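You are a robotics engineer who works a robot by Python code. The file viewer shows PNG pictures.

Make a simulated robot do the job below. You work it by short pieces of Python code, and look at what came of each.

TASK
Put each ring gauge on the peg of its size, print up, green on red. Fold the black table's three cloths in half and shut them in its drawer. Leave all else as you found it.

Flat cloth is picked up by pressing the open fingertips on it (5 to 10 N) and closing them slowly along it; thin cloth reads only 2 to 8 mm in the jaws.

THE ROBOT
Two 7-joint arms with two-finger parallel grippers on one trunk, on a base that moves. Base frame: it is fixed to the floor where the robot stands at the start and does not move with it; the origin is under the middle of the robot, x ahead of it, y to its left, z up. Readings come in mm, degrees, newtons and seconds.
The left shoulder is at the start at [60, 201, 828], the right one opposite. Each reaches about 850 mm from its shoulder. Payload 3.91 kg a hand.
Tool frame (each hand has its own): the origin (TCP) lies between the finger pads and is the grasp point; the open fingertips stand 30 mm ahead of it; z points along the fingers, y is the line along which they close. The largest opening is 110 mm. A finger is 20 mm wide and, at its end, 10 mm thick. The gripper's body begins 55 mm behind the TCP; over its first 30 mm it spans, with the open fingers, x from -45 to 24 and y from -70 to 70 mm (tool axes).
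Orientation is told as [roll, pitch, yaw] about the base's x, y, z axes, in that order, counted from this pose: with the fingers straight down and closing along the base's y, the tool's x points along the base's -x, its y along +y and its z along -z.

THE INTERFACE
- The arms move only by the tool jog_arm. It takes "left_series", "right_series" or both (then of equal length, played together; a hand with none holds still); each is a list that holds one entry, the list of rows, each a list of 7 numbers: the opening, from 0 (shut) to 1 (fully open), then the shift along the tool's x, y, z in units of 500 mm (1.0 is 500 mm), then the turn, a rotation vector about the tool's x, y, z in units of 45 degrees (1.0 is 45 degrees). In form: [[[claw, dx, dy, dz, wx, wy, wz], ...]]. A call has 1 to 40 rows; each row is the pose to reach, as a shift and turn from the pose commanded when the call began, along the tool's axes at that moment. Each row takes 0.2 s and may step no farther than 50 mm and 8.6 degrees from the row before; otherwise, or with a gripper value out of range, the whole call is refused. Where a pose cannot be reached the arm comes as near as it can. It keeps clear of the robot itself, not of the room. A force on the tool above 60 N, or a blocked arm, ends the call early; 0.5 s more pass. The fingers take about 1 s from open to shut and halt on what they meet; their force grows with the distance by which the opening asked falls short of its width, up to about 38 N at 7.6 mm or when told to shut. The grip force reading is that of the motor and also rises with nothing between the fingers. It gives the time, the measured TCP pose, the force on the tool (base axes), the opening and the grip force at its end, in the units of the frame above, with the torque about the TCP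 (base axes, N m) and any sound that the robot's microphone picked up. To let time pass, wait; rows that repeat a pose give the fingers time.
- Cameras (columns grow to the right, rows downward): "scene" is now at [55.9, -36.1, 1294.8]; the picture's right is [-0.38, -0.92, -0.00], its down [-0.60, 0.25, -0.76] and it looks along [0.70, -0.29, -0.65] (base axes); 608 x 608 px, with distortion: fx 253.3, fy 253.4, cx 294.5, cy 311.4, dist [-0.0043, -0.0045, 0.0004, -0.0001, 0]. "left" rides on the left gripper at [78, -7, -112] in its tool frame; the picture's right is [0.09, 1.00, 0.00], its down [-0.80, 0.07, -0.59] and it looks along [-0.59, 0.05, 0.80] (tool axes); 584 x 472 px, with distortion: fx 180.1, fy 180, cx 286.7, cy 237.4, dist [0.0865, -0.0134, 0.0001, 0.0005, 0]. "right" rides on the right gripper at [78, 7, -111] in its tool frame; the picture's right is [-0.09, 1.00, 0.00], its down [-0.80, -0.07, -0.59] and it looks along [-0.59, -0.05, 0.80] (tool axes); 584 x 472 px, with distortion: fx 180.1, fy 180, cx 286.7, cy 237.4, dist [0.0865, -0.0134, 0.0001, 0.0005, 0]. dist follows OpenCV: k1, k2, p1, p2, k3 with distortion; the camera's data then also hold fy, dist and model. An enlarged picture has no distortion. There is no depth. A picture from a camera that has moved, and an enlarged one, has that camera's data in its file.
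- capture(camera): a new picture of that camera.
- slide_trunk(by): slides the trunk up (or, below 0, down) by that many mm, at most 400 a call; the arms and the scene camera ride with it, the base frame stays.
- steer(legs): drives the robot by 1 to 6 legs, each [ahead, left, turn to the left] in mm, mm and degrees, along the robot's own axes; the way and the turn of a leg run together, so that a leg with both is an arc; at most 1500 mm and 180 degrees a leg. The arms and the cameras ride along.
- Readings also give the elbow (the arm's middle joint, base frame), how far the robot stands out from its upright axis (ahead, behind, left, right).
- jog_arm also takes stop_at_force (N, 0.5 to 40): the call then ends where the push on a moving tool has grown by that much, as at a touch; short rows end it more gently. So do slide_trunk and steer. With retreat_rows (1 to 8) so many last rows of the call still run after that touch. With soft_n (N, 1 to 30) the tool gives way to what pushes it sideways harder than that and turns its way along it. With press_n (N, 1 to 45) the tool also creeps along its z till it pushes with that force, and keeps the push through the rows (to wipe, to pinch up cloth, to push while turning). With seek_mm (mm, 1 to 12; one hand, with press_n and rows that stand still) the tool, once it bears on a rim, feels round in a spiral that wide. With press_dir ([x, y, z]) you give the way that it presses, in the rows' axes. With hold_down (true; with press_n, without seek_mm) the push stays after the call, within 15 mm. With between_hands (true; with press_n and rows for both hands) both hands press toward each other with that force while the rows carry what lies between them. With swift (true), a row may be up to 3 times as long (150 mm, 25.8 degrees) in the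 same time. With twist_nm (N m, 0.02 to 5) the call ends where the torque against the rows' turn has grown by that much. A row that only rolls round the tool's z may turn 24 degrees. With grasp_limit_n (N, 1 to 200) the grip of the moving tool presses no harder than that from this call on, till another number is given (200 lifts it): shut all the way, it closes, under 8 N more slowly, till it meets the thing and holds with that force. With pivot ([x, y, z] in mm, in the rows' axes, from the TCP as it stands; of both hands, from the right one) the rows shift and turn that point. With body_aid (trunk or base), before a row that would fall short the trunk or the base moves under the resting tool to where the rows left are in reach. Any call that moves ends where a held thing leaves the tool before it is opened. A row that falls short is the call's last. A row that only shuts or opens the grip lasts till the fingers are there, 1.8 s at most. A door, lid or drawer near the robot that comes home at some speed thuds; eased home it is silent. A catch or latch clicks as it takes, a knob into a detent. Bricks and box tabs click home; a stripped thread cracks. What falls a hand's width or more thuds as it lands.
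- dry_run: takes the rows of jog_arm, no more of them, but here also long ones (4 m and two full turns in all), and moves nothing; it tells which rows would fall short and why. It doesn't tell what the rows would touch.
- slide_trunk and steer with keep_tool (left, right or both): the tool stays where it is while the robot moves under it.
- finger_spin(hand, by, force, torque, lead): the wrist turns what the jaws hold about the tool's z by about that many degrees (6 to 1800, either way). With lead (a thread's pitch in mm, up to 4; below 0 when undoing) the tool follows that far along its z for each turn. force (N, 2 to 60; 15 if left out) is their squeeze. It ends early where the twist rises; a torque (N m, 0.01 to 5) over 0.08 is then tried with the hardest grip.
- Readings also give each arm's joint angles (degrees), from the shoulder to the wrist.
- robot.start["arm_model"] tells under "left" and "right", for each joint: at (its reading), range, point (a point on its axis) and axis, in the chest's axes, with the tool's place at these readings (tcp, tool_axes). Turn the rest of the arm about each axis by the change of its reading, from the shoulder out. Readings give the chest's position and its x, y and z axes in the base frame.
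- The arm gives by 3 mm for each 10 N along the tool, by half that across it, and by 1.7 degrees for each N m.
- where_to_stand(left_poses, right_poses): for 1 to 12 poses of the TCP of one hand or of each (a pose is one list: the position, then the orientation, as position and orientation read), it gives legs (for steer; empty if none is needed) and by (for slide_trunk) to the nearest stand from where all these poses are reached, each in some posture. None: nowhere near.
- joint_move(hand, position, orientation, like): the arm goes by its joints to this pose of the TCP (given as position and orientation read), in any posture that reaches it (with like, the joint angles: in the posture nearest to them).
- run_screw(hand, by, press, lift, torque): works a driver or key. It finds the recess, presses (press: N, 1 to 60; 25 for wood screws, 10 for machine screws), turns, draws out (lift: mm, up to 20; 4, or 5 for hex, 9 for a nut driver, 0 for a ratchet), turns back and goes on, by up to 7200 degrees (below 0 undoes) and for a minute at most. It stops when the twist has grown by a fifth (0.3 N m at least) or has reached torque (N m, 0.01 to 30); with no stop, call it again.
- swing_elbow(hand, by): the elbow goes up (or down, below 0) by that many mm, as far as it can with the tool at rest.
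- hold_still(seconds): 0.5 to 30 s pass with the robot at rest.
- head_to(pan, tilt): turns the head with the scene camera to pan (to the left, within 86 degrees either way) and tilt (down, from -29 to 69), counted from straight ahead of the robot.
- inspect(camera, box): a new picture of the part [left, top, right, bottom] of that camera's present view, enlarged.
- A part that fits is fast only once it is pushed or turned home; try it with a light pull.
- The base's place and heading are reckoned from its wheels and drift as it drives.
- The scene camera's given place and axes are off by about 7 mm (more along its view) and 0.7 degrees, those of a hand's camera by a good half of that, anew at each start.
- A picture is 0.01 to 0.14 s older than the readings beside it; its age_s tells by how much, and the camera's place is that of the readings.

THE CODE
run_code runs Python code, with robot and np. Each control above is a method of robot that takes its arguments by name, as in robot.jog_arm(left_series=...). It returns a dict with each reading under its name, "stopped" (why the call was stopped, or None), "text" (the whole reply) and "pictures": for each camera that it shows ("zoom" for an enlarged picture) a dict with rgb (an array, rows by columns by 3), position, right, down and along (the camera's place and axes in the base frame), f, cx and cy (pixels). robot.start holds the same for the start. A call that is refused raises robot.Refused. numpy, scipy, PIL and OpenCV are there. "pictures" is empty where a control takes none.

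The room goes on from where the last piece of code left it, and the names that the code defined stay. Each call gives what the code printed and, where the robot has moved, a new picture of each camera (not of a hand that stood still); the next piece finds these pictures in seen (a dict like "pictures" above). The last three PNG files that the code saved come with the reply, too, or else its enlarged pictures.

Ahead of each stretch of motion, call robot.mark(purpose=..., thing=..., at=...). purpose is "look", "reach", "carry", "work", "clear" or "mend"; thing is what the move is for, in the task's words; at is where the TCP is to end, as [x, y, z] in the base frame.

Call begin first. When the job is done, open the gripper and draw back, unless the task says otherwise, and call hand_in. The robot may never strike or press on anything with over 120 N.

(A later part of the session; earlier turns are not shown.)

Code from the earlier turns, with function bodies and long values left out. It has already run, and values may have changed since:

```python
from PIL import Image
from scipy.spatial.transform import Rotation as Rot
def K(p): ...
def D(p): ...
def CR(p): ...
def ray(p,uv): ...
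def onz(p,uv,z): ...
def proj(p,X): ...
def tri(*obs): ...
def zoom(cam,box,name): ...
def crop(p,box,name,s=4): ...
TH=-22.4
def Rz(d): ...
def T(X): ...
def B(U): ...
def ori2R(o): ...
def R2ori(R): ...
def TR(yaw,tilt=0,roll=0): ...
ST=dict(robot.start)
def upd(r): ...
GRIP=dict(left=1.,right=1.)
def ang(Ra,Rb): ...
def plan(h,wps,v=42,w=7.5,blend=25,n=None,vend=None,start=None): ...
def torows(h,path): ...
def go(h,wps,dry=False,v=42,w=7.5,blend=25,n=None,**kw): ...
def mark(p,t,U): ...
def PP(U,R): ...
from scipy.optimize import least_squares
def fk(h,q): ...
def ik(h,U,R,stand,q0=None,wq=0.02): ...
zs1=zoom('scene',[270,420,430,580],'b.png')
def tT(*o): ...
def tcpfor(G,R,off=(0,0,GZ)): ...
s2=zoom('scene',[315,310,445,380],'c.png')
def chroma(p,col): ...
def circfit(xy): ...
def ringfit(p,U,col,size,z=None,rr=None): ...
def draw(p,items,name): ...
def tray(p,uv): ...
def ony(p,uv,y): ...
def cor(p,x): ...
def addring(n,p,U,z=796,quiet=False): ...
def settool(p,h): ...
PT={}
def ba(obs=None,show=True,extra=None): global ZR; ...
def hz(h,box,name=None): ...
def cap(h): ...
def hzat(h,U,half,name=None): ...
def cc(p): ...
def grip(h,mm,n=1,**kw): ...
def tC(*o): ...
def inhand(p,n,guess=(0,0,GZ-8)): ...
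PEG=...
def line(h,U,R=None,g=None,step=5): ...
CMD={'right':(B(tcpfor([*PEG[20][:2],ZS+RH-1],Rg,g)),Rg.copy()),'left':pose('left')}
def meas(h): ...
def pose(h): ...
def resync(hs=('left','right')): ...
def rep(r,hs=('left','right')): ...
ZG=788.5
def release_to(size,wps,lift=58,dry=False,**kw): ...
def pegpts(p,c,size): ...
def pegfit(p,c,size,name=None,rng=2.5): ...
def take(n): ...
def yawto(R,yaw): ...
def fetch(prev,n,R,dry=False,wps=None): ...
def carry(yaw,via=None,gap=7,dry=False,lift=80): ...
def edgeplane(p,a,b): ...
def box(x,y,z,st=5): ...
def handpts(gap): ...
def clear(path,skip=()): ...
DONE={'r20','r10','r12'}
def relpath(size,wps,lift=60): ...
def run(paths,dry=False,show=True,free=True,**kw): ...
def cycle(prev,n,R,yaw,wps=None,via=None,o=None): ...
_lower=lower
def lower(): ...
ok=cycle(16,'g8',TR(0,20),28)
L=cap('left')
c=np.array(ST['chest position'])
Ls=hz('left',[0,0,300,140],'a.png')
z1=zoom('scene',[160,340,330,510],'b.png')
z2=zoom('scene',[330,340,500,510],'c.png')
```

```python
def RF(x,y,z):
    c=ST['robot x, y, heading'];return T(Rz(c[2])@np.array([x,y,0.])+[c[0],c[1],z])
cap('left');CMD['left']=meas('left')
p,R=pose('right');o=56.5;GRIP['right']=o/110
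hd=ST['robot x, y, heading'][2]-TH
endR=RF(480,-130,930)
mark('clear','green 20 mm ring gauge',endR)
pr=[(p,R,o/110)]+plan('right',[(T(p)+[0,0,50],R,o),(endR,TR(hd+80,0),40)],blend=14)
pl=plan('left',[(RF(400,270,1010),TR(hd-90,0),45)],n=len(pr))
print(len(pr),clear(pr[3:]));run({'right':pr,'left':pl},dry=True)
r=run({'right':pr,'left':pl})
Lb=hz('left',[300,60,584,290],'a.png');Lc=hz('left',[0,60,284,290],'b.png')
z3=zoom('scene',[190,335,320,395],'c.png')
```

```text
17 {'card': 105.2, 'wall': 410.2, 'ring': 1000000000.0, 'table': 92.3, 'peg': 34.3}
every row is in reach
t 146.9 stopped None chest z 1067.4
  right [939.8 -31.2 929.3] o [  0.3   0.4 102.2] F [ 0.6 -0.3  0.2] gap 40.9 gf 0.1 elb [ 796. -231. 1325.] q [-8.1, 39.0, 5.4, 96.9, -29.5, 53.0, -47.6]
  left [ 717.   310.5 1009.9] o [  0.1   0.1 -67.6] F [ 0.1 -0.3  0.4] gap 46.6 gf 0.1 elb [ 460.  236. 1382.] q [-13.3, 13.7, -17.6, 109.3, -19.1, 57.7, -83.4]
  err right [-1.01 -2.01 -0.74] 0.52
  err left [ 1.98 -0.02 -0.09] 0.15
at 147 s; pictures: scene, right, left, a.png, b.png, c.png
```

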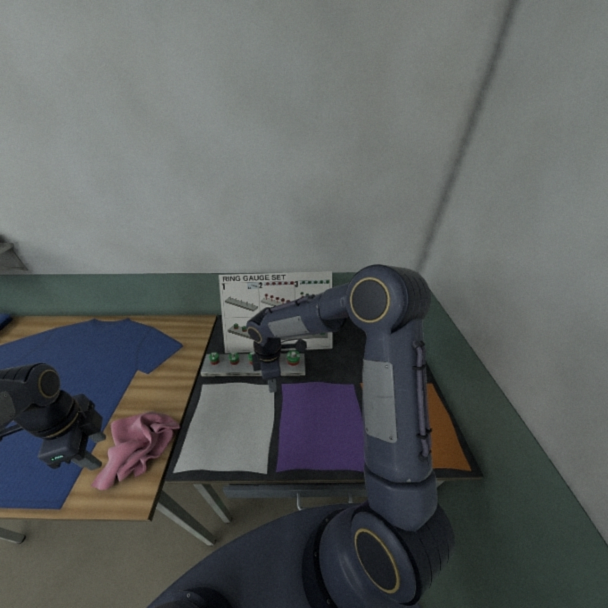

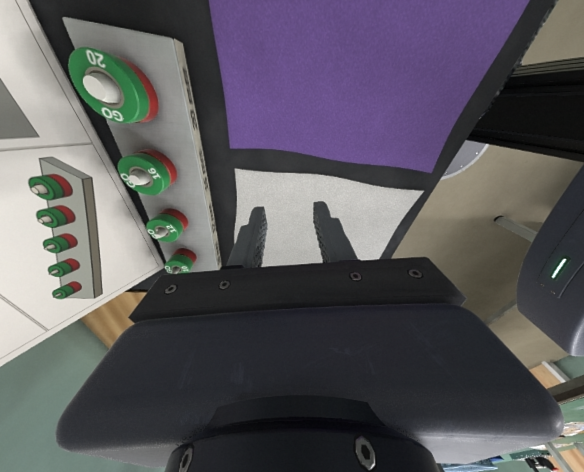

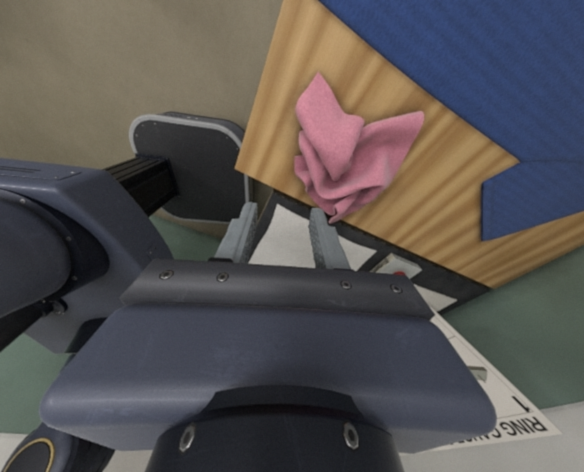

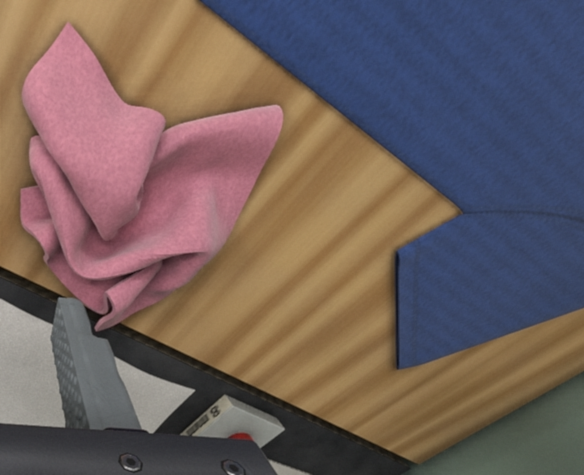

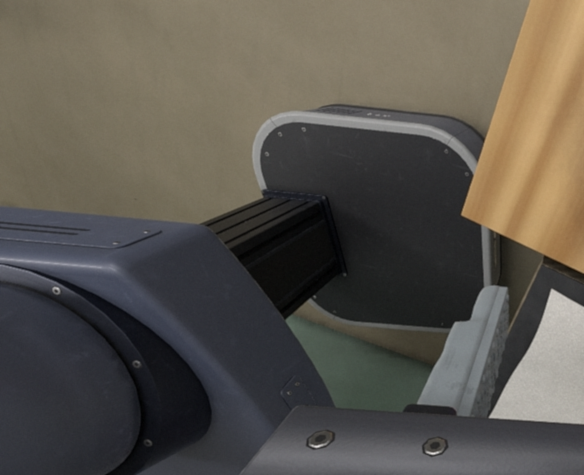

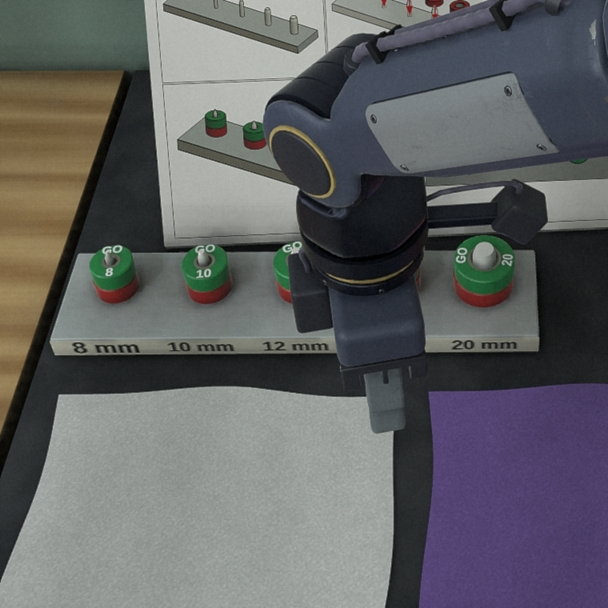

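```python
RR=cap('right');LL=cap('left')
print('edge scene',[T(onz(z1,uv,780.5)) for uv in[(20,503),(600,500)]],[T(onz(z2,uv,780.5)) for uv in[(0,494),(545,488)]])
print('edge left cam',[T(onz(Ls,uv,780.5)) for uv in[(50,20),(440,293)]])
print('white',[T(onz(z1,uv,781)) for uv in[(154,158),(410,159),(383,475),(48,474)]],[T(onz(Ls,uv,781)) for uv in[(138,360),(171,123),(432,305)]])
print('white/purple right cam',[T(onz(cc(RR),uv,781)) for uv in[(235,169),(423,191),(229,148),(432,172)]])
print('purple',[T(onz(z1,uv,781)) for uv in[(436,156),(416,469)]],'orange',[T(onz(z2,uv,781)) for uv in[(361,154),(503,464)]])
print('drawer corner',tT((z1,(226,523)),(Ls,(342,186))),tT((z1,(237,562)),(Ls,(358,187))))
c=np.array(ST['chest position'])
print('column foot',[onz(Lc,uv,z)-c for uv in[(325,197),(345,275),(263,190)] for z in(250,)])
print('chest corner',tri((Lc,(293,388)),(RR,(562,268)))[0]-c)
```

```text
edge scene [array([725.38, 230.62, 780.5 ]), array([ 726.08, -188.78,  780.5 ])] [array([ 727.43, -194.23,  780.5 ]), array([ 730.14, -595.82,  780.5 ])]
edge left cam [array([ 732.19, -113.63,  780.5 ]), array([726.29, 223.85, 780.5 ])]
white [array([1012.61,  212.45,  781.  ]), array([1010.91,  -34.86,  781.  ]), array([742.32, -30.31, 781.  ]), array([743.65, 216.91, 781.  ])] [array([1013.3,  -30.2,  781. ]), array([744.13, -28.92, 781.  ]), array([742.63, 222.59, 781.  ])]
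white/purple right cam [array([1012.23,  -27.53,  781.  ]), array([740.96, -26.15, 781.  ]), array([1018.19,  -52.44,  781.  ]), array([744.82, -52.48, 781.  ])]
purple [array([1014.19,  -59.83,  781.  ]), array([746.17, -54.44, 781.  ])] orange [array([1014.32, -579.21,  781.  ]), array([ 745.69, -573.03,  781.  ])]
drawer corner (array([717.38,  89.62, 734.82]), array([7.24, 7.24])) (array([712.71,  87.95, 684.91]), array([0.4, 0.4]))
column foot [array([-108.14,   89.36, -817.4 ]), array([-110.99,  -87.81, -817.4 ]), array([-233.53,   92.16, -817.4 ])]
chest corner [ 148.36   80.78 -226.61]
at 147 s; pictures: none, as the robot has not moved
```

```python
def drive(u,v,hdg,**kw):
    c=ST['robot x, y, heading'];turn=hdg+TH-c[2];d=B((u,v,0))-[c[0],c[1],0];a=np.radians(turn)
    k=1 if abs(a)<1e-3 else (a/2)/np.sin(a/2);l=Rz(c[2]+turn/2).T@d*k
    r=upd(robot.steer(legs=[[float(l[0]),float(l[1]),float(turn)]],**kw))
    for h in('left','right'): cap(h)
    resync();rep(r);c=ST['robot x, y, heading'];print('base',T((c[0],c[1],0)),c[2]-TH,ST['stands out']);return r
mark('reach','drawer handle',(662,-182,737))
r=drive(175,-90,0.6)
SC=cap('scene');z1=zoom('scene',[150,280,420,480],'a.png');h1=hz('right',[200,60,420,270],'b.png');l1=hz('left',[170,80,420,280],'c.png')
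```

```text
t 148.9 stopped None chest z 1067.4
  left [ 581.7  179.8 1009.3] o [  0.    0.1 -89.6] F [ 0.4 -0.2  0.2] gap 46.6 gf 0.0 elb [ 315.  207. 1382.] q [-13.3, 13.8, -17.7, 109.2, -19.1, 57.7, -83.4]
  right [ 660.8 -221.4  928.4] o [ 0.3  0.4 80. ] F [ 0.5 -0.3  0.3] gap 40.9 gf 0.1 elb [ 451. -353. 1324.] q [-8.1, 39.2, 5.4, 96.7, -29.4, 53.0, -47.6]
base [178.48 -93.98   0.  ] 0.29999999999999716 [540.0, 290.0, 370.0, 330.0]
at 149 s; pictures: scene, right, left, a.png, b.png, c.png
```

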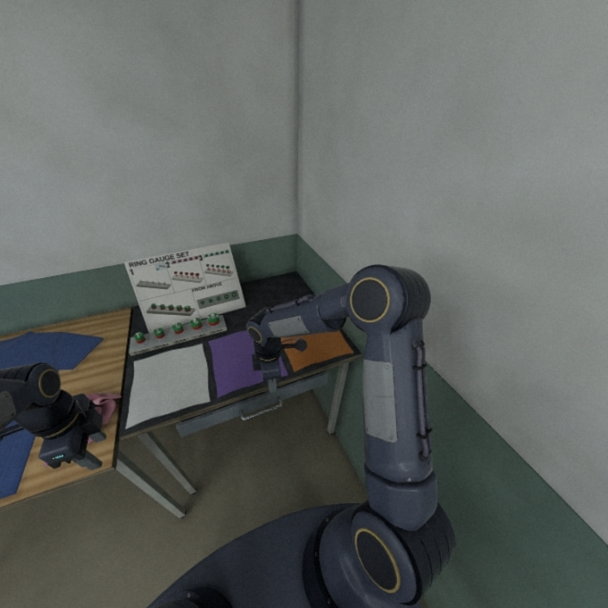

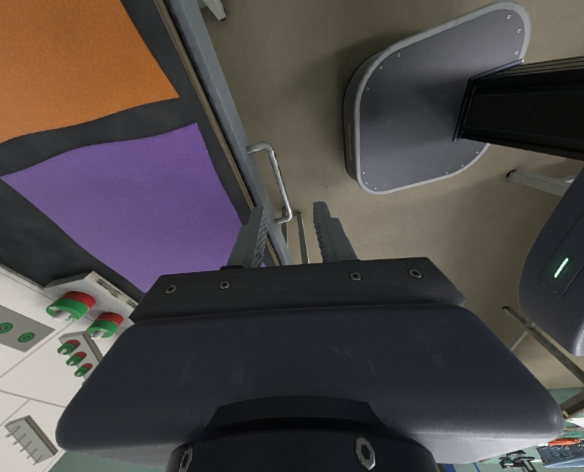

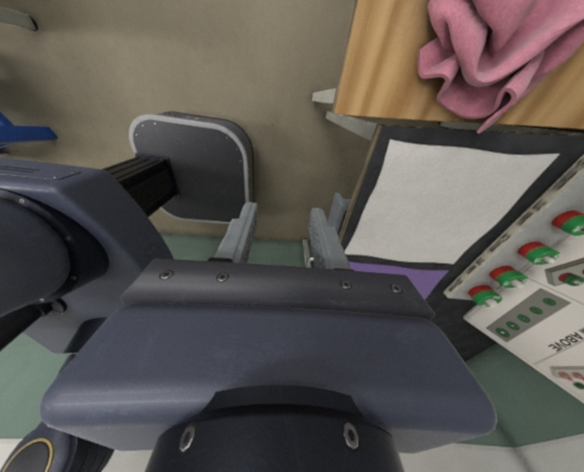

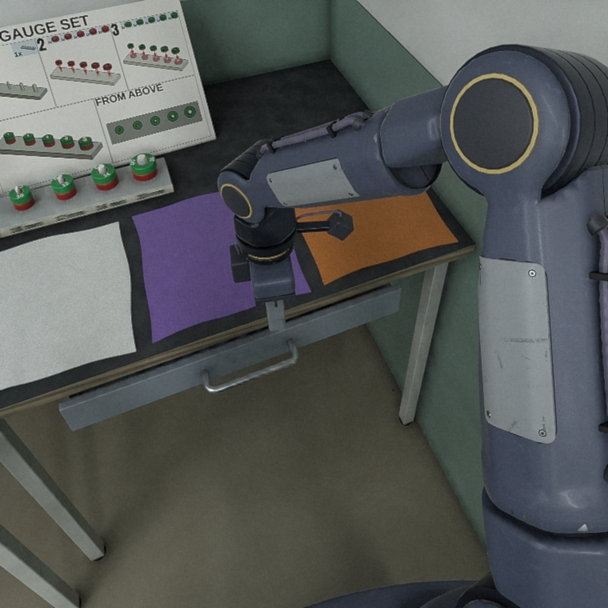

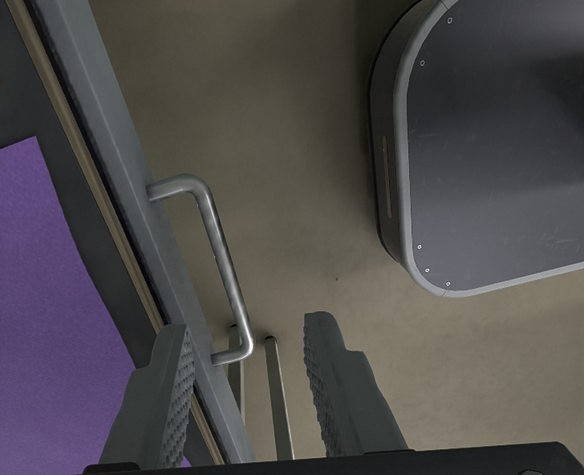

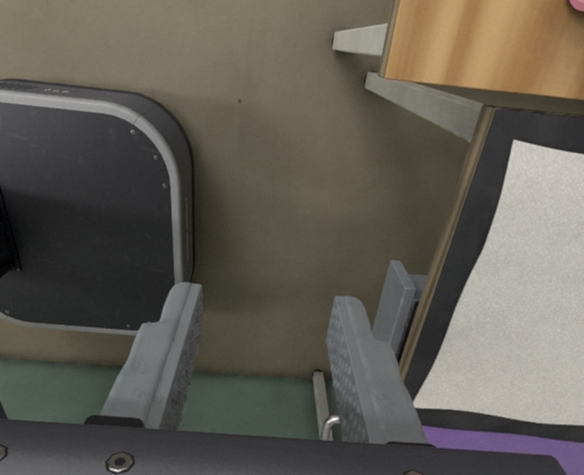

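```python
def scor(p,x=None):
    x=SCAL if x is None else x;q=dict(p);R=CR(p);dR=R@Rot.from_rotvec(np.radians(x[3:6])).as_matrix()
    q['position']=np.array(p['position'])+R@x[:3];q['right'],q['down'],q['along']=dR.T;return q
SO=[(s2,(139,207),[1217.2,-283.8,795.6]),(s2,(149,284),[1133.8,-278.5,795.6]),(s2,(89,357),[1063,-226.5,795.6]),(s2,(45,289),[1127.5,-200.5,795.6]),(s2,(210,369),[1053.1,-309.8,795.6]),
    (s2,(427,322),[1099,-474.3,795.6]),(s2,(492,281),[1140.3,-537.8,795.6]),(s2,(546,340),[1084.3,-556.8,795.6]),
    (z3,(109,255),PEG[8]),(z3,(203,254),PEG[10]),(z3,(484,249),PEG[20]),
    (zs1,(17,163),[744.8,-52.5,781]),(zs1,(408,165),[744.6,-299,781])]
def f(x):
    res=[]
    for p,uv,U in SO:
        o,d=ray(scor(p,x),uv);X=B(U);e=(X-o)-d*((X-o)@d);res+=list(e/1.0)
    return np.r_[res,x[:3]/5,x[3:]/0.6]
s=least_squares(f,np.zeros(6),loss='soft_l1');SCAL=s.x;print(SCAL,np.linalg.norm(s.fun[:-6].reshape(-1,3),axis=1))
Z=scor(z1)
print('right bend',tT((cc(h1),(200,188)),(Z,(294,359))),'left bend',tT((cc(h1),(247,349)),(Z,(212,389))),tT((cc(h1),(247,349)),(Z,(212,389)),(l1,(327,424))))
print('posts',tT((cc(h1),(150,194)),(Z,(291,343))),tT((cc(h1),(214,358)),(Z,(206,375))))
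for z in(715,720,725,730): print(z,[T(onz(cc(h1),uv,z)) for uv in[(212,225),(243,325)]])
print('purple corner now',T(onz(cc(h1),(36,136),781)),T(onz(Z,(311,293),781)),T(onz(Z,(152,342),781)),'edge',[T(onz(cc(h1),uv,780.5)) for uv in [(3,0),(140,320)]])
print('front top',tT((Z,(60,403)),(l1,(401,262))),tT((Z,(73,431)),(l1,(392,262))))
```

```text
[  0.66  -2.58 -10.02   0.27  -0.67  -0.44] [1.28 0.6  0.3  0.63 0.32 1.01 0.54 2.21 1.14 0.97 1.23 2.71 0.55]
right bend (array([ 682.85, -248.71,  723.12]), array([0.4, 0.4])) left bend (array([ 684.11, -118.59,  719.39]), array([0.07, 0.07])) (array([ 681.28, -118.87,  720.25]), array([2.67, 2.14, 4.65]))
posts (array([ 718.11, -253.83,  712.4 ]), array([1.13, 1.13])) (array([ 714.55, -114.37,  712.3 ]), array([1.01, 1.01]))
715 [array([ 682.97, -222.28,  715.  ]), array([ 682.02, -139.23,  715.  ])]
720 [array([ 682.36, -223.45,  720.  ]), array([ 681.43, -141.68,  720.  ])]
725 [array([ 681.76, -224.61,  725.  ]), array([ 680.83, -144.12,  725.  ])]
730 [array([ 681.15, -225.77,  730.  ]), array([ 680.24, -146.56,  730.  ])]
purple corner now [ 749.06 -303.32  781.  ] [ 749.31 -302.22  781.  ] [754.14 -52.03 781.  ] edge [array([ 735.76, -353.29,  780.5 ]), array([ 738.75, -192.77,  780.5 ])]
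front top (array([723.72,  96.17, 727.17]), array([14.94, 14.94])) (array([714.08,  86.96, 686.02]), array([0.2, 0.2]))
at 149 s; pictures: none, as the robot has not moved
```

```python
RHd=TR(90.6,0)
mark('reach','drawer handle',(681,-184,738))
r=go('right',[((680,-184,785),RHd,27)])
h2=hz('right',[215,70,385,270],'a.png')
```

```text
t 150.5 stopped None chest z 1067.4
  right [ 679.2 -183.6  785.3] o [-0.3 -0.  90.7] F [ 0.  -0.5  0.5] gap 27.7 gf 0.1 elb [ 531. -310. 1237.] q [-7.8, 60.7, 2.5, 90.7, -37.5, 37.7, -49.5]
  err right [-0.81  0.38  0.35] 0.34
at 150 s; pictures: scene, right, a.png
```

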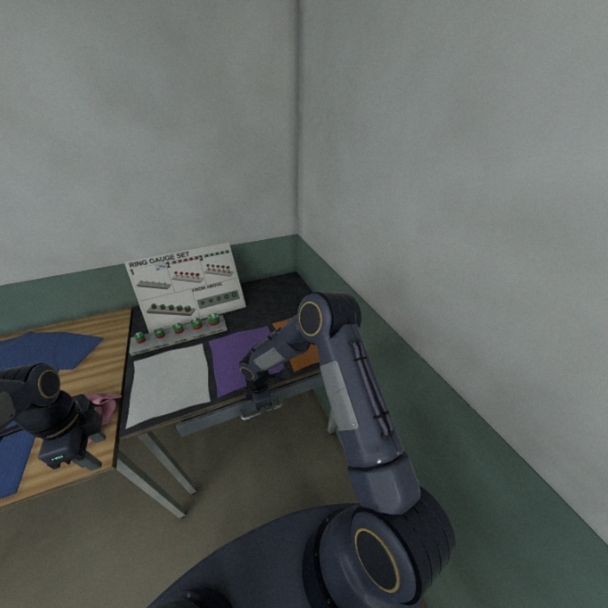

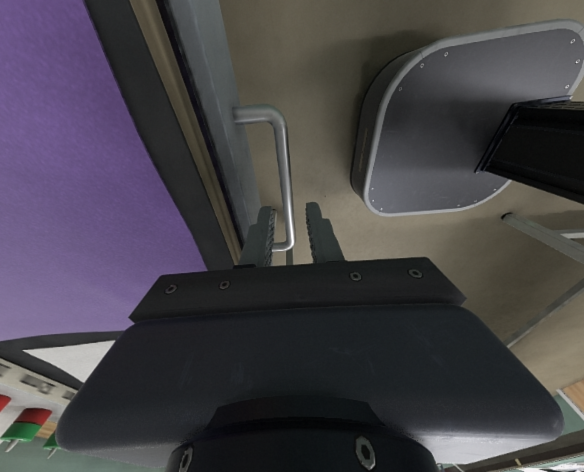

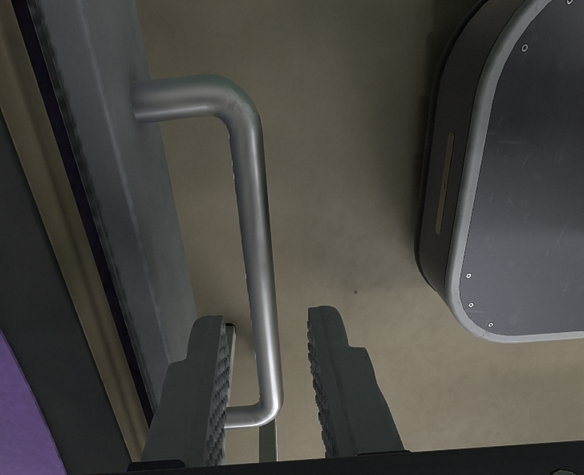

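```python
a=tC((h1,(200,188)),(h2,(235,101)));b=tC((h1,(247,349)),(h2,(268,411)));print(a,b,tC((h1,(150,194)),(h2,(135,103))))
zb_=(a[0][2]+b[0][2])/2
ub=[T(onz(cc(h2),uv,zb_)) for uv in[(249,170),(268,370)]];print(ub)
uh=(ub[0][0]+ub[1][0])/2
if abs(zb_-720)<8 and abs(uh-682)<3:
    r=go('right',[((uh-0.5,-184,zb_+17),RHd,27)],v=20)
    if not r['stopped']: r=grip('right',0,grasp_limit_n=200,free=False)
    h3=hz('right',[215,100,385,270],'a.png')
```

```text
(array([ 682.34, -252.31,  737.44]), array([1.83, 1.83])) (array([ 683.95, -116.52,  715.03]), array([0.69, 0.69])) (array([ 716.08, -254.72,  725.7 ]), array([0.26, 0.26]))
[array([ 681.91, -232.56,  726.24]), array([ 681.14, -149.75,  726.24])]
t 151.7 stopped None chest z 1067.4
  right [ 680.5 -183.9  743.2] o [-0.  -0.  90.6] F [ 0.3 -0.1  0.4] gap 27.7 gf 0.1 elb [ 547. -301. 1207.] q [-7.0, 66.6, 1.0, 87.9, -38.7, 34.3, -49.0]
  err right [-0.54  0.11 -0.05] 0.04
t 152.4 stopped None chest z 1067.4
  right [ 681.5 -183.6  743.5] o [ 0.  0. 91.] F [ 1.5 -0.6  0.4] gap 11.7 gf 38.1 elb [ 547. -301. 1206.] q [-6.9, 66.7, 1.1, 87.6, -38.8, 34.6, -49.4]
  err right [0.74 0.34 0.32] 0.37
at 152 s; pictures: scene, right, a.png
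```

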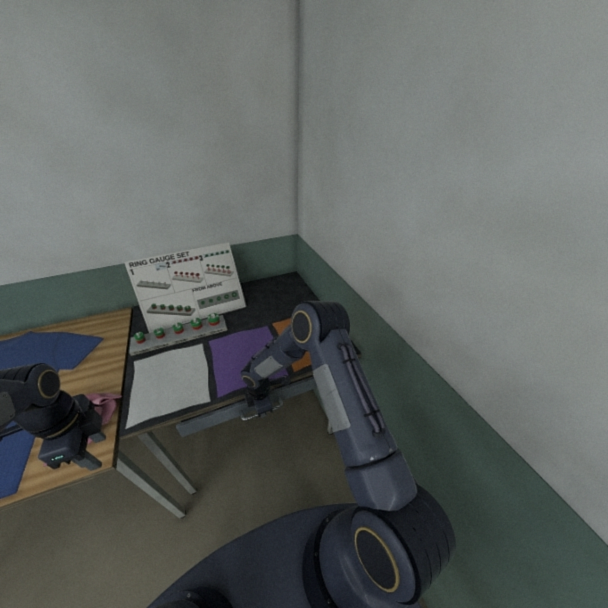

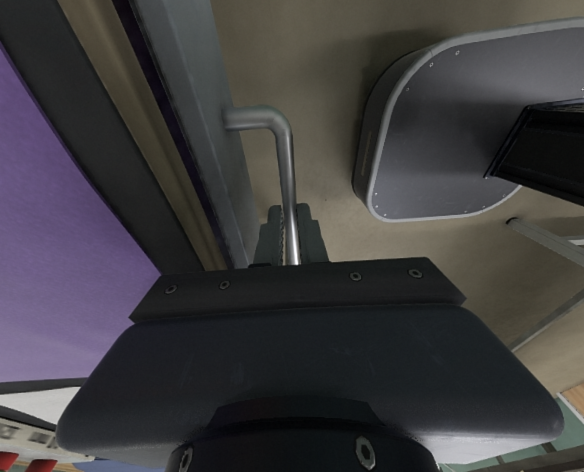

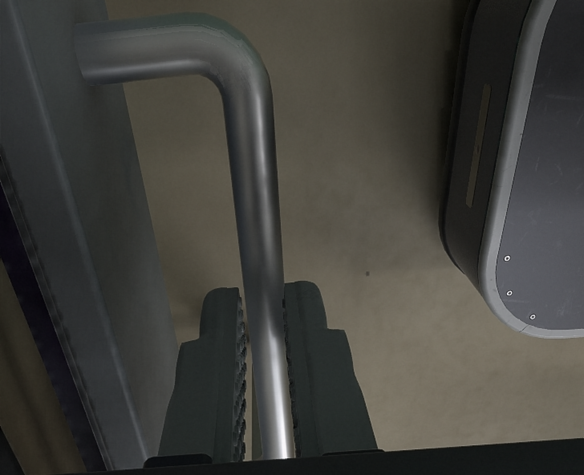

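```python
DU=np.array([np.cos(np.radians(.6)),np.sin(np.radians(.6)),0])
U=T(pose('right')[0]);E=U-225*DU
path=line('right',E,step=15);run({'right':path},dry=True)
mark('work','drawer',E)
r=run({'right':path},stop_at_force=25,soft_n=8)
SC=cap('scene');z1=zoom('scene',[150,330,390,530],'a.png');l1=hz('left',[190,130,400,290],'b.png');h4=hz('right',[0,0,330,280],'c.png')
```

```text
every row is in reach
t 161.9 stopped None chest z 1067.4
  right [ 456.8 -187.1  743.6] o [-0.1  0.  91.1] F [ 3.2 -2.6  0.2] gap 11.7 gf 38.0 elb [ 474. -140. 1257.] q [-41.2, 68.0, -25.2, 131.5, -38.3, -9.5, -24.3]
  err right [ 1.07 -0.82  0.34] 0.5
at 162 s; pictures: scene, right, a.png, b.png, c.png
```

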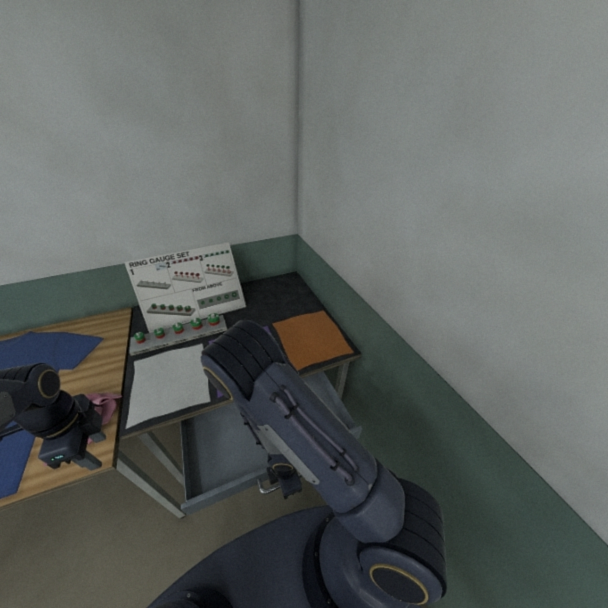

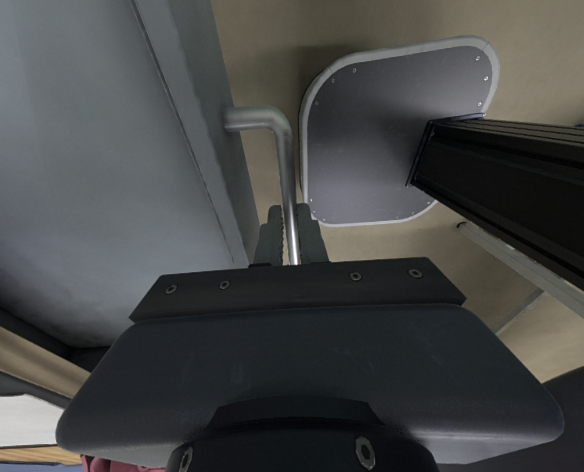

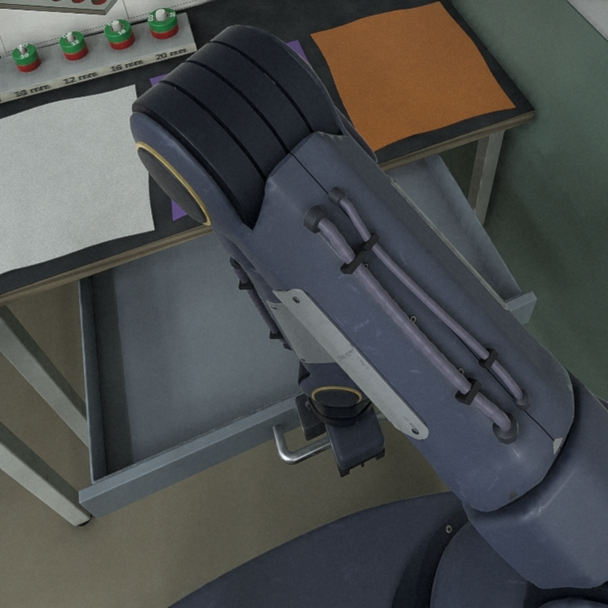

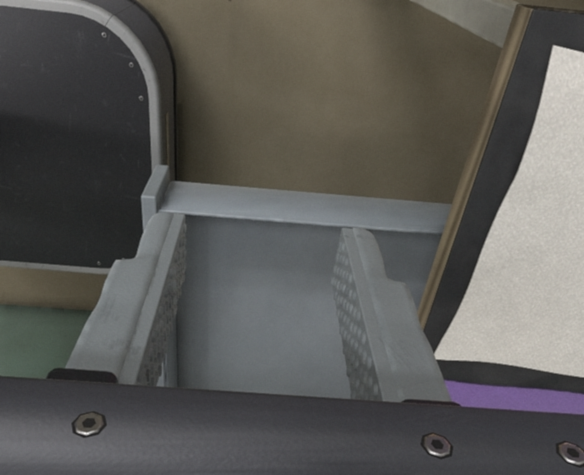

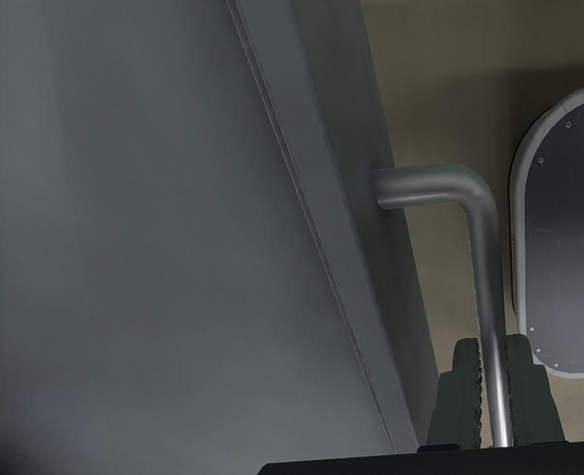

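```python
Z=scor(z1);RR=cap('right');c=np.array(ST['chest position'])
print('front top left',tT((Z,(80,491)),(l1,(143,195))),tT((Z,(81,503)),(l1,(143,195))))
for z in(745,750,755): print(z,'front top',[T(onz(Z,uv,z)) for uv in[(79,489),(82,503),(533,292),(537,299)]],'left wall top',[T(onz(Z,uv,z)) for uv in[(80,282),(92,478)]],T(onz(l1,(300,220),z)),'right wall top',[T(onz(Z,uv,z)) for uv in[(440,160),(519,293)]])
for z in(685,690,695,700): print(z,'floor left',[T(onz(Z,uv,z)) for uv in[(93,280),(106,470)]],'right',[T(onz(Z,uv,z)) for uv in[(395,185),(470,275)]])
o,d=ray(cc(RR),(545,382));o=T(o);d=T(d);print([o+d*t for t in(150,200,300,400)])
zz=hz('right',[440,280,584,440],'a.png')
crop(LL,(0,130,260,380),'b.png',2)
```

```text
front top left (array([494.8 ,  85.13, 752.69]), array([4.89, 4.89])) (array([490.02,  84.26, 744.94]), array([0.82, 0.82]))
745 front top [array([503.57,  85.16, 745.  ]), array([490.31,  82.84, 745.  ]), array([ 508.69, -458.85,  745.  ]), array([ 499.24, -458.63,  745.  ])] left wall top [array([731.75,  74.64, 745.  ]), array([508.46,  72.25, 745.  ])] [613.74  75.49 745.  ] right wall top [array([ 732.34, -439.2 ,  745.  ]), array([ 514.05, -441.67,  745.  ])]
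750 front top [array([501.85,  83.85, 750.  ]), array([488.67,  81.55, 750.  ]), array([ 506.94, -456.75,  750.  ]), array([ 497.55, -456.53,  750.  ])] left wall top [array([728.6,  73.4, 750. ]), array([506.71,  71.03, 750.  ])] [613.19  77.92 750.  ] right wall top [array([ 729.19, -437.22,  750.  ]), array([ 512.27, -439.67,  750.  ])]
755 front top [array([500.14,  82.55, 755.  ]), array([487.04,  80.26, 755.  ]), array([ 505.19, -454.64,  755.  ]), array([ 495.86, -454.42,  755.  ])] left wall top [array([725.45,  72.16, 755.  ]), array([504.96,  69.81, 755.  ])] [612.63  80.34 755.  ] right wall top [array([ 726.04, -435.24,  755.  ]), array([ 510.49, -437.67,  755.  ])]
685 floor left [array([765.93,  72.65, 685.  ]), array([531.46,  71.92, 685.  ])] right [array([ 753.56, -376.36,  685.  ]), array([ 582.1 , -415.74,  685.  ])]
690 floor left [array([762.8 ,  71.51, 690.  ]), array([529.7 ,  70.78, 690.  ])] right [array([ 750.5 , -374.88,  690.  ]), array([ 580.05, -414.04,  690.  ])]
695 floor left [array([759.68,  70.37, 695.  ]), array([527.94,  69.64, 695.  ])] right [array([ 747.45, -373.41,  695.  ]), array([ 577.99, -412.33,  695.  ])]
700 floor left [array([756.55,  69.23, 700.  ]), array([526.18,  68.51, 700.  ])] right [array([ 744.4 , -371.93,  700.  ]), array([ 575.94, -410.63,  700.  ])]
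[array([ 353.15, -159.37,  822.26]), array([ 319.62, -123.83,  811.67]), array([252.56, -52.73, 790.48]), array([185.5 ,  18.36, 769.3 ])]
at 162 s; pictures: a.png, b.png
```

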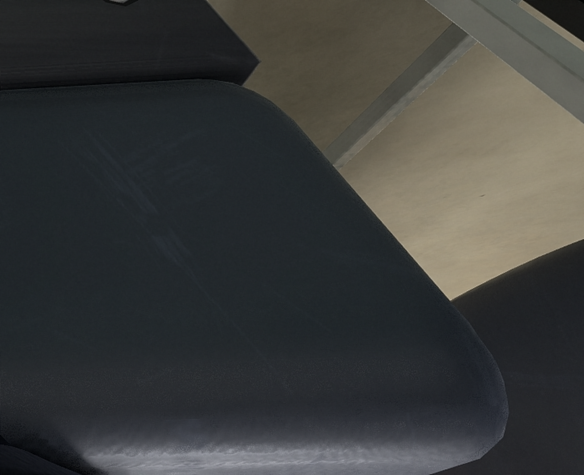

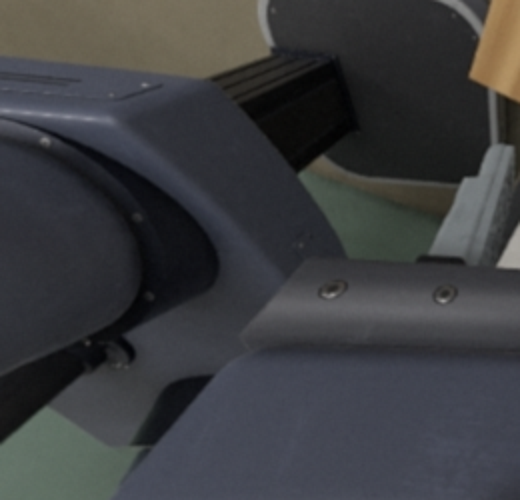

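```python
p,R=pose('right');GRIP['right']=26/110
RL=TR(-89.4,0);RRt=TR(90.6,0)
eR=RF(550,-88,880);eL=RF(550,88,880)
mark('reach','white cloth',(893,9,811))
pr=[(p,R,26/110)]+plan('right',[(T(p)+[0,0,55],R,26),(T(p)+[90,0,135],RRt,40),(eR,RRt,46)],blend=18)
pl=plan('left',[(eL+[-30,40,50],RL,46),(eL,RL,46)],n=len(pr))
r=run({'right':pr,'left':pl},dry=True)
if 'every row' in r['text']:
    r=run({'right':pr,'left':pl})
    if not r['stopped']: r=drive(342,97,0.6)
z1=zoom('scene',[120,340,340,540],'a.png')
```

```text
every row is in reach
t 164.8 stopped None chest z 1067.4
  right [ 728.6 -180.9  879.7] o [ 0.5  0.  90. ] F [ 0.3 -0.2  0.2] gap 45.7 gf 0.2 elb [ 511. -312. 1267.] q [-10.2, 54.8, 4.0, 78.9, -28.1, 54.8, -59.0]
  left [726.2  -2.6 880. ] o [  0.1   0.1 -89.5] F [ 0.3 -0.2  0.1] gap 46.6 gf 0.0 elb [ 497.   90. 1282.] q [-19.9, 55.0, -10.5, 79.9, -14.3, 51.2, -66.8]
  err right [-0.47 -1.79 -0.31] 0.76
  err left [-1.92  0.46  0.05] 0.22
t 166.9 stopped None chest z 1067.4
  left [885.8 184.7 879.5] o [  0.1   0.1 -89.2] F [ 0.3 -0.2 -0.1] gap 46.6 gf 0.0 elb [ 656.  276. 1282.] q [-20.0, 55.1, -10.4, 79.8, -14.3, 51.2, -66.7]
  right [888.9   7.1 879.6] o [ 0.5  0.  90.4] F [ 0.4 -0.4  0.2] gap 45.7 gf 0.1 elb [ 672. -125. 1268.] q [-10.2, 54.7, 3.9, 79.0, -28.1, 54.7, -58.9]
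base [338.35  89.7    0.  ] 0.7999999999999972 [610.0, 290.0, 290.0, 290.0]
at 167 s; pictures: scene, right, left, a.png
```

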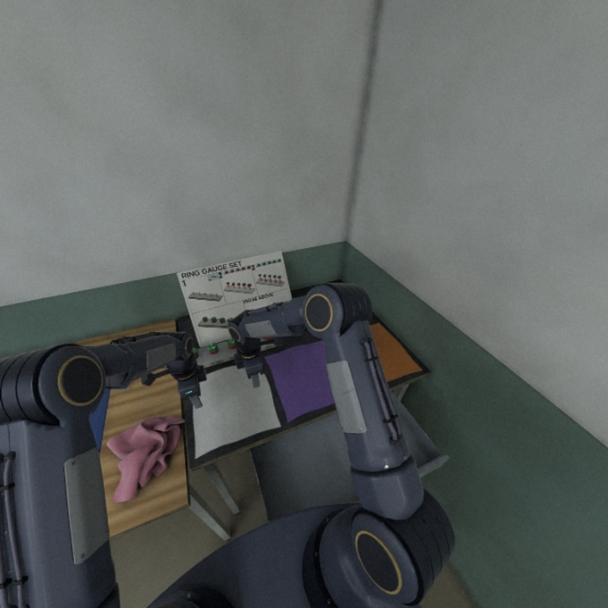

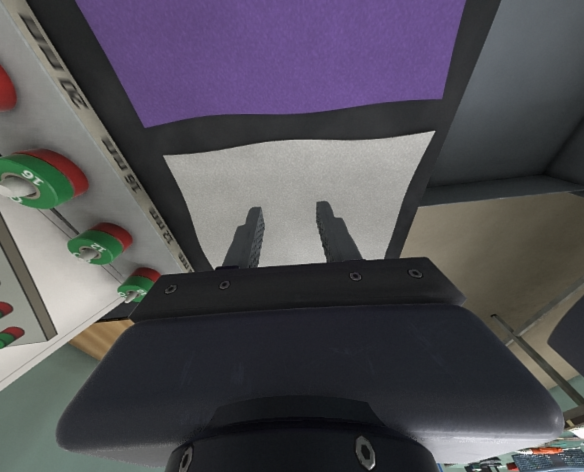

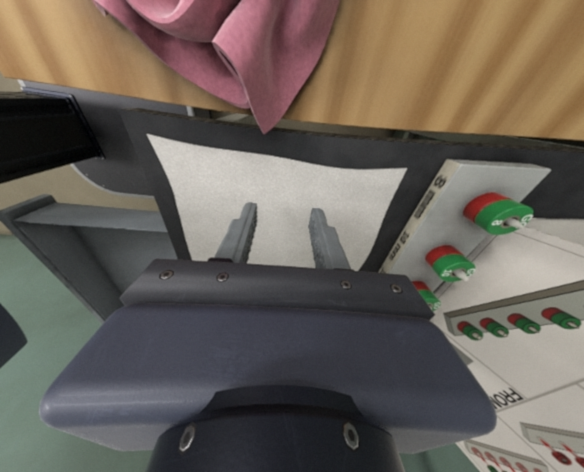

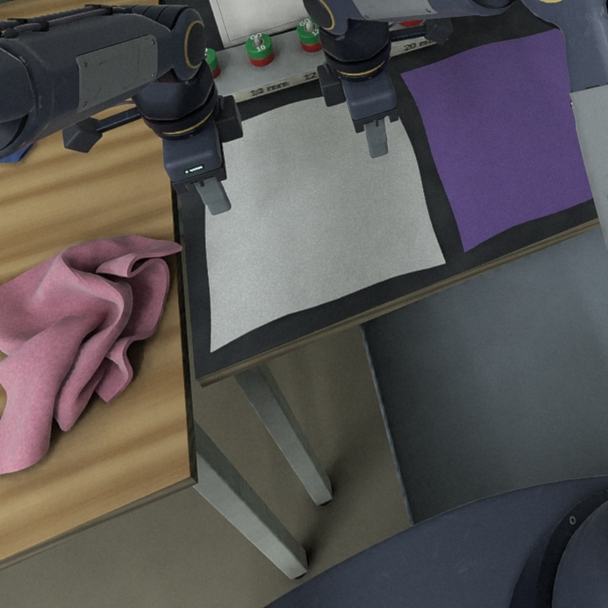

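```python
LL=cap('left');RR=cap('right');Z=scor(z1)
print('pink tip',tT((Z,(183,247)),(LL,(264,133))))
print('white NL',tT((Z,(211,352)),(LL,(146,134))),'NR',tT((Z,(445,264)),(cc(RR),(435,131))))
print('corners left',[T(onz(LL,uv,781.5)) for uv in[(146,134),(407,168)]],'right',[T(onz(cc(RR),uv,781.5)) for uv in[(435,131),(163,155)]])
for z in(780,800,820,840,860): print(z,[T(onz(LL,uv,z)) for uv in[(3,78),(500,135)]],[T(onz(Z,uv,z)) for uv in[(192,478),(180,300)]])
la=hz('left',[60,0,400,200],'a.png');zp=zoom('scene',[90,390,210,510],'b.png')
crop(seen['left'],(100,100,460,300),'c.png',2)
```

```text
pink tip (array([858.68, 236.46, 797.48]), array([0.06, 0.06]))
white NL (array([743.82, 218.98, 781.81]), array([0.29, 0.29])) NR (array([743.66, -30.75, 781.5 ]), array([0.83, 0.83]))
corners left [array([743.73, 218.65, 781.5 ]), array([1013.53,  215.27,  781.5 ])] right [array([743.44, -31.55, 781.5 ]), array([1014.94,  -34.62,  781.5 ])]
780 [array([645.87, 244.18, 780.  ]), array([1084.09,  249.92,  780.  ])] [array([642.65, 243.71, 780.  ]), array([809.56, 246.53, 780.  ])]
800 [array([667.76, 245.86, 800.  ]), array([1064.49,  251.06,  800.  ])] [array([636.05, 238.92, 800.  ]), array([798.58, 241.66, 800.  ])]
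820 [array([689.66, 247.54, 820.  ]), array([1044.88,  252.19,  820.  ])] [array([629.45, 234.12, 820.  ]), array([787.61, 236.79, 820.  ])]
840 [array([711.55, 249.21, 840.  ]), array([1025.28,  253.32,  840.  ])] [array([622.85, 229.32, 840.  ]), array([776.63, 231.91, 840.  ])]
860 [array([733.45, 250.89, 860.  ]), array([1005.68,  254.46,  860.  ])] [array([616.25, 224.52, 860.  ]), array([765.65, 227.04, 860.  ])]
at 167 s; pictures: a.png, b.png, c.png
```

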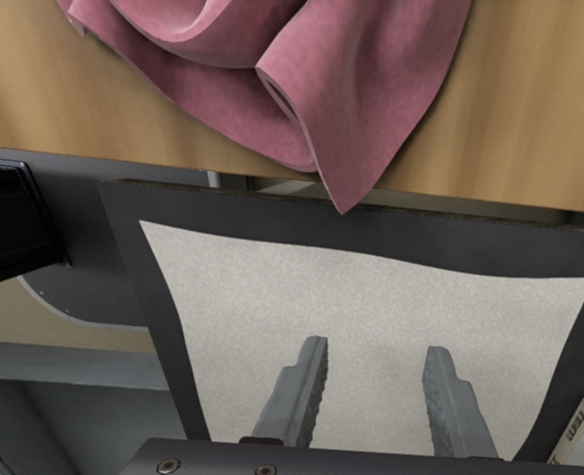

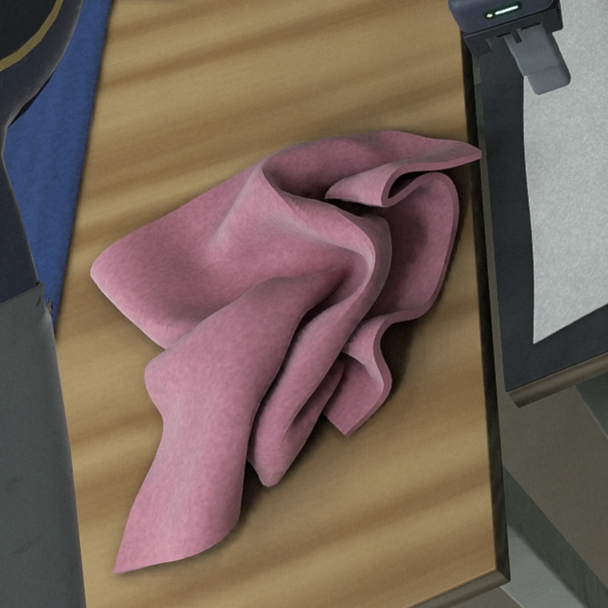

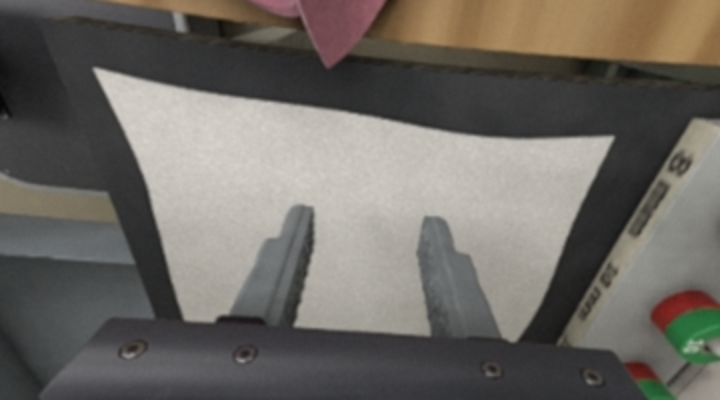

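```python
def both(wl,wr,n=None,**kw):
    a=plan('left',wl,**kw);b=plan('right',wr,**kw);n=n or max(len(a),len(b))
    return {'left':plan('left',wl,n=n,**kw),'right':plan('right',wr,n=n,**kw)}
def pinch(w=46,force=7,hold=4):
    gs=[w]*hold+list(np.arange(w-5,5,-5))+[0,0]
    return run({h:[(*pose(h),g/110) for g in gs] for h in('left','right')},press_n=force,grasp_limit_n=200)
RL=TR(-90,0);RRt=TR(90,0)
mark('reach','white cloth',(879,2,811))
r=run(both([((878.7,182,814),RL,46)],[((879.1,2,814),RRt,46)],v=25))
mark('work','white cloth',(879,2,811))
r=pinch()
z1=zoom('scene',[160,340,310,490],'a.png');la=hz('left',[130,100,440,290],'b.png');ra=hz('right',[130,100,450,290],'c.png')
```

```text
t 168.8 stopped None chest z 1067.4
  left [878.2 181.7 814. ] o [  0.    0.1 -89.7] F [ 0.4 -0.1  0.2] gap 46.6 gf 0.1 elb [ 679.  266. 1249.] q [-18.1, 61.9, -10.5, 81.0, -15.4, 43.1, -65.9]
  right [878.9   2.  814.3] o [ 0.1  0.2 89.9] F [ 0.5 -0.3  0. ] gap 45.7 gf 0.0 elb [ 691. -118. 1239.] q [-8.9, 60.6, 1.6, 81.6, -30.5, 45.6, -56.6]
  err left [-0.52 -0.29 -0.04] 0.33
  err right [-0.18  0.04  0.26] 0.23
t 170.6 stopped stopped in row 5 (left hand): the held thing left the tool; the commanded pose is now the measured one chest z 1067.1
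  left [878.8 182.2 811.9] o [  0.1   0.2 -90.1] F [ 0.5 -0.6  0.8] gap 40.3 gf 0.1 elb [ 680.  266. 1247.] q [-17.9, 62.2, -10.4, 80.8, -15.6, 42.9, -66.2]
  right [878.8   2.7 811.5] o [ 0.  -0.2 90. ] F [ 0.3 -0.8  1. ] gap 39.8 gf 0.4 elb [ 692. -119. 1237.] q [-8.6, 60.8, 1.7, 81.6, -30.4, 45.1, -56.7]
  > stopped in row 5 (left hand): the held thing left the tool; the commanded pose is now the measured one
  err left [ 0.41  0.36 -2.08] 0.27
  err right [-0.22  0.65 -2.64] 0.25
at 171 s; pictures: scene, right, left, a.png, b.png, c.png
```

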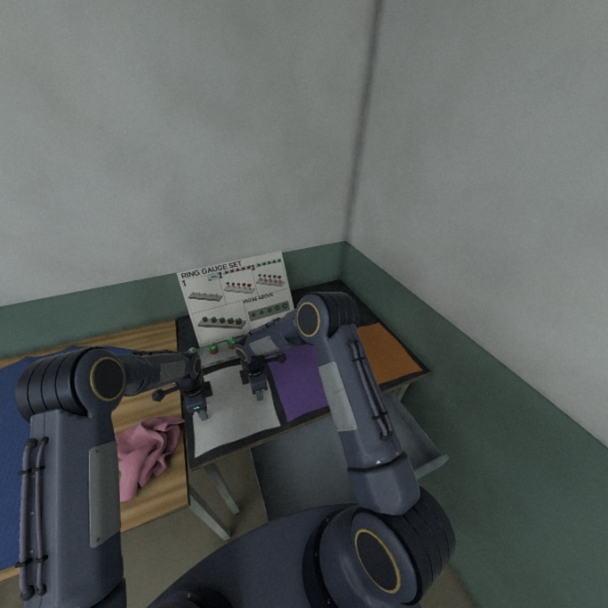

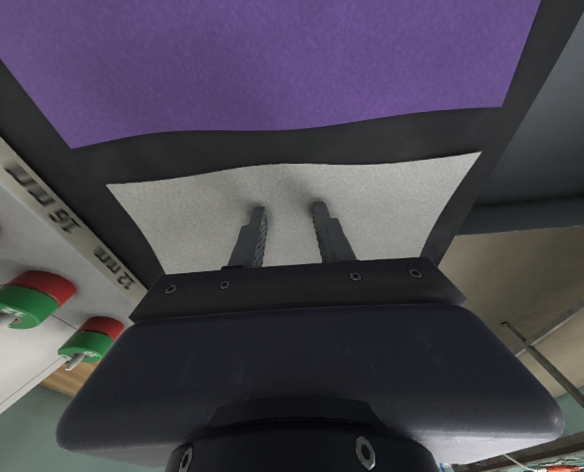

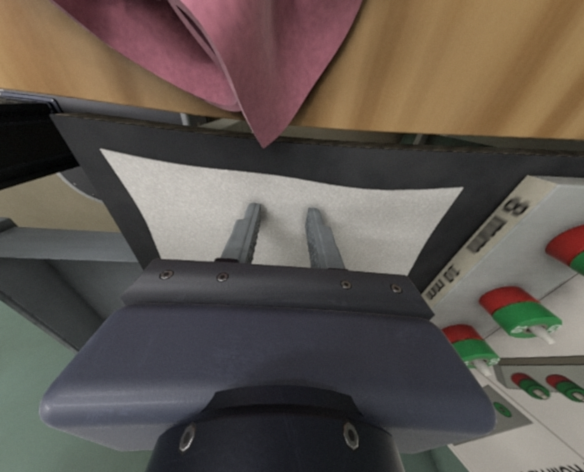

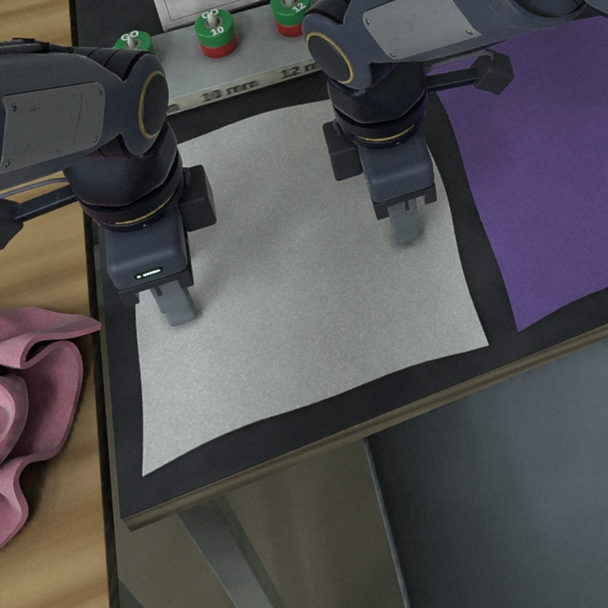

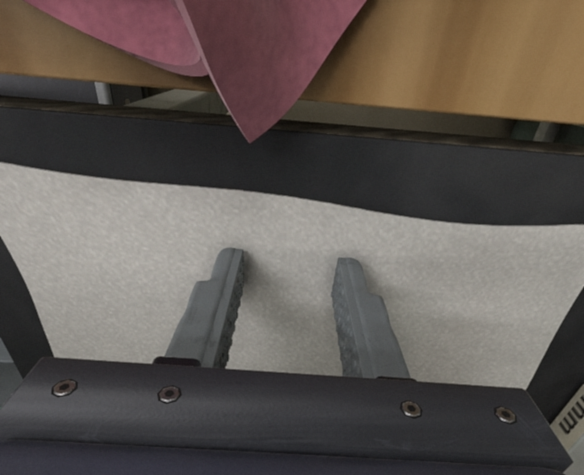

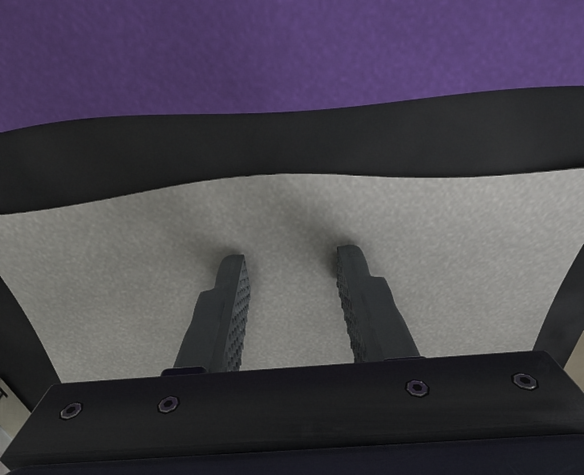

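```python
print(r['text'])
LL=cap('left');RR=cap('right')
print('corners left',[T(onz(LL,uv,781.5)) for uv in[(100,149),(463,187)]],'right',[T(onz(cc(RR),uv,781.5)) for uv in[(481,152),(106,184)]])
```

```text
time_s: 170.6
left_position: [880.2, -166.0, 811.8]
left_orientation: [-0.1, 0.2, -112.5]
left_contact_force: [0.2, -0.7, 0.8]
left_mean force: [-0.03, 0.01, 5.42]
left_moment: [0.06, -0.04, 0.0]
left_finger_gap: 40.3
left_grip_force: 0.1
left_joint angles: [-17.9, 62.2, -10.4, 80.8, -15.6, 42.9, -66.2]
left_elbow: [730.0, -13.0, 1247.0]
right_position: [815.0, -331.3, 811.5]
right_orientation: [0.0, -0.3, 67.6]
right_contact_force: [0.0, -0.9, 1.0]
right_mean force: [-0.76, -1.11, 5.85]
right_moment: [0.05, 0.02, 0.01]
right_finger_gap: 39.8
right_grip_force: 0.4
right_joint angles: [-8.6, 60.8, 1.7, 81.6, -30.4, 45.1, -56.7]
right_elbow: [594.0, -374.0, 1237.0]
left joints allow a turn about the tool's z of: [130.0, -290.0]
right joints allow a turn about the tool's z of: [280.0, -130.0]
trunk travel left (down, up): [-512.0, 78.0]
robot x, y, heading: [346.9, -46.0, -21.6]
stands out: [600.0, 290.0, 290.0, 290.0]
chest position: [350.2, -43.7, 1067.1]
chest axes: [[0.929, -0.3701, -0.0027], [0.3701, 0.929, 0.0002], [0.0024, -0.0011, 1.0]]
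head pan, tilt: [-22.5, 40.2]
stops so far: 1
stopped in row 5 (left hand): the held thing left the tool; the commanded pose is now the measured one
corners left [array([747.43, 218.72, 781.5 ]), array([1011.3 ,  215.09,  781.5 ])] right [array([745.77, -31.58, 781.5 ]), array([1013.91,  -34.57,  781.5 ])]
at 171 s; pictures: none, as the robot has not moved
```

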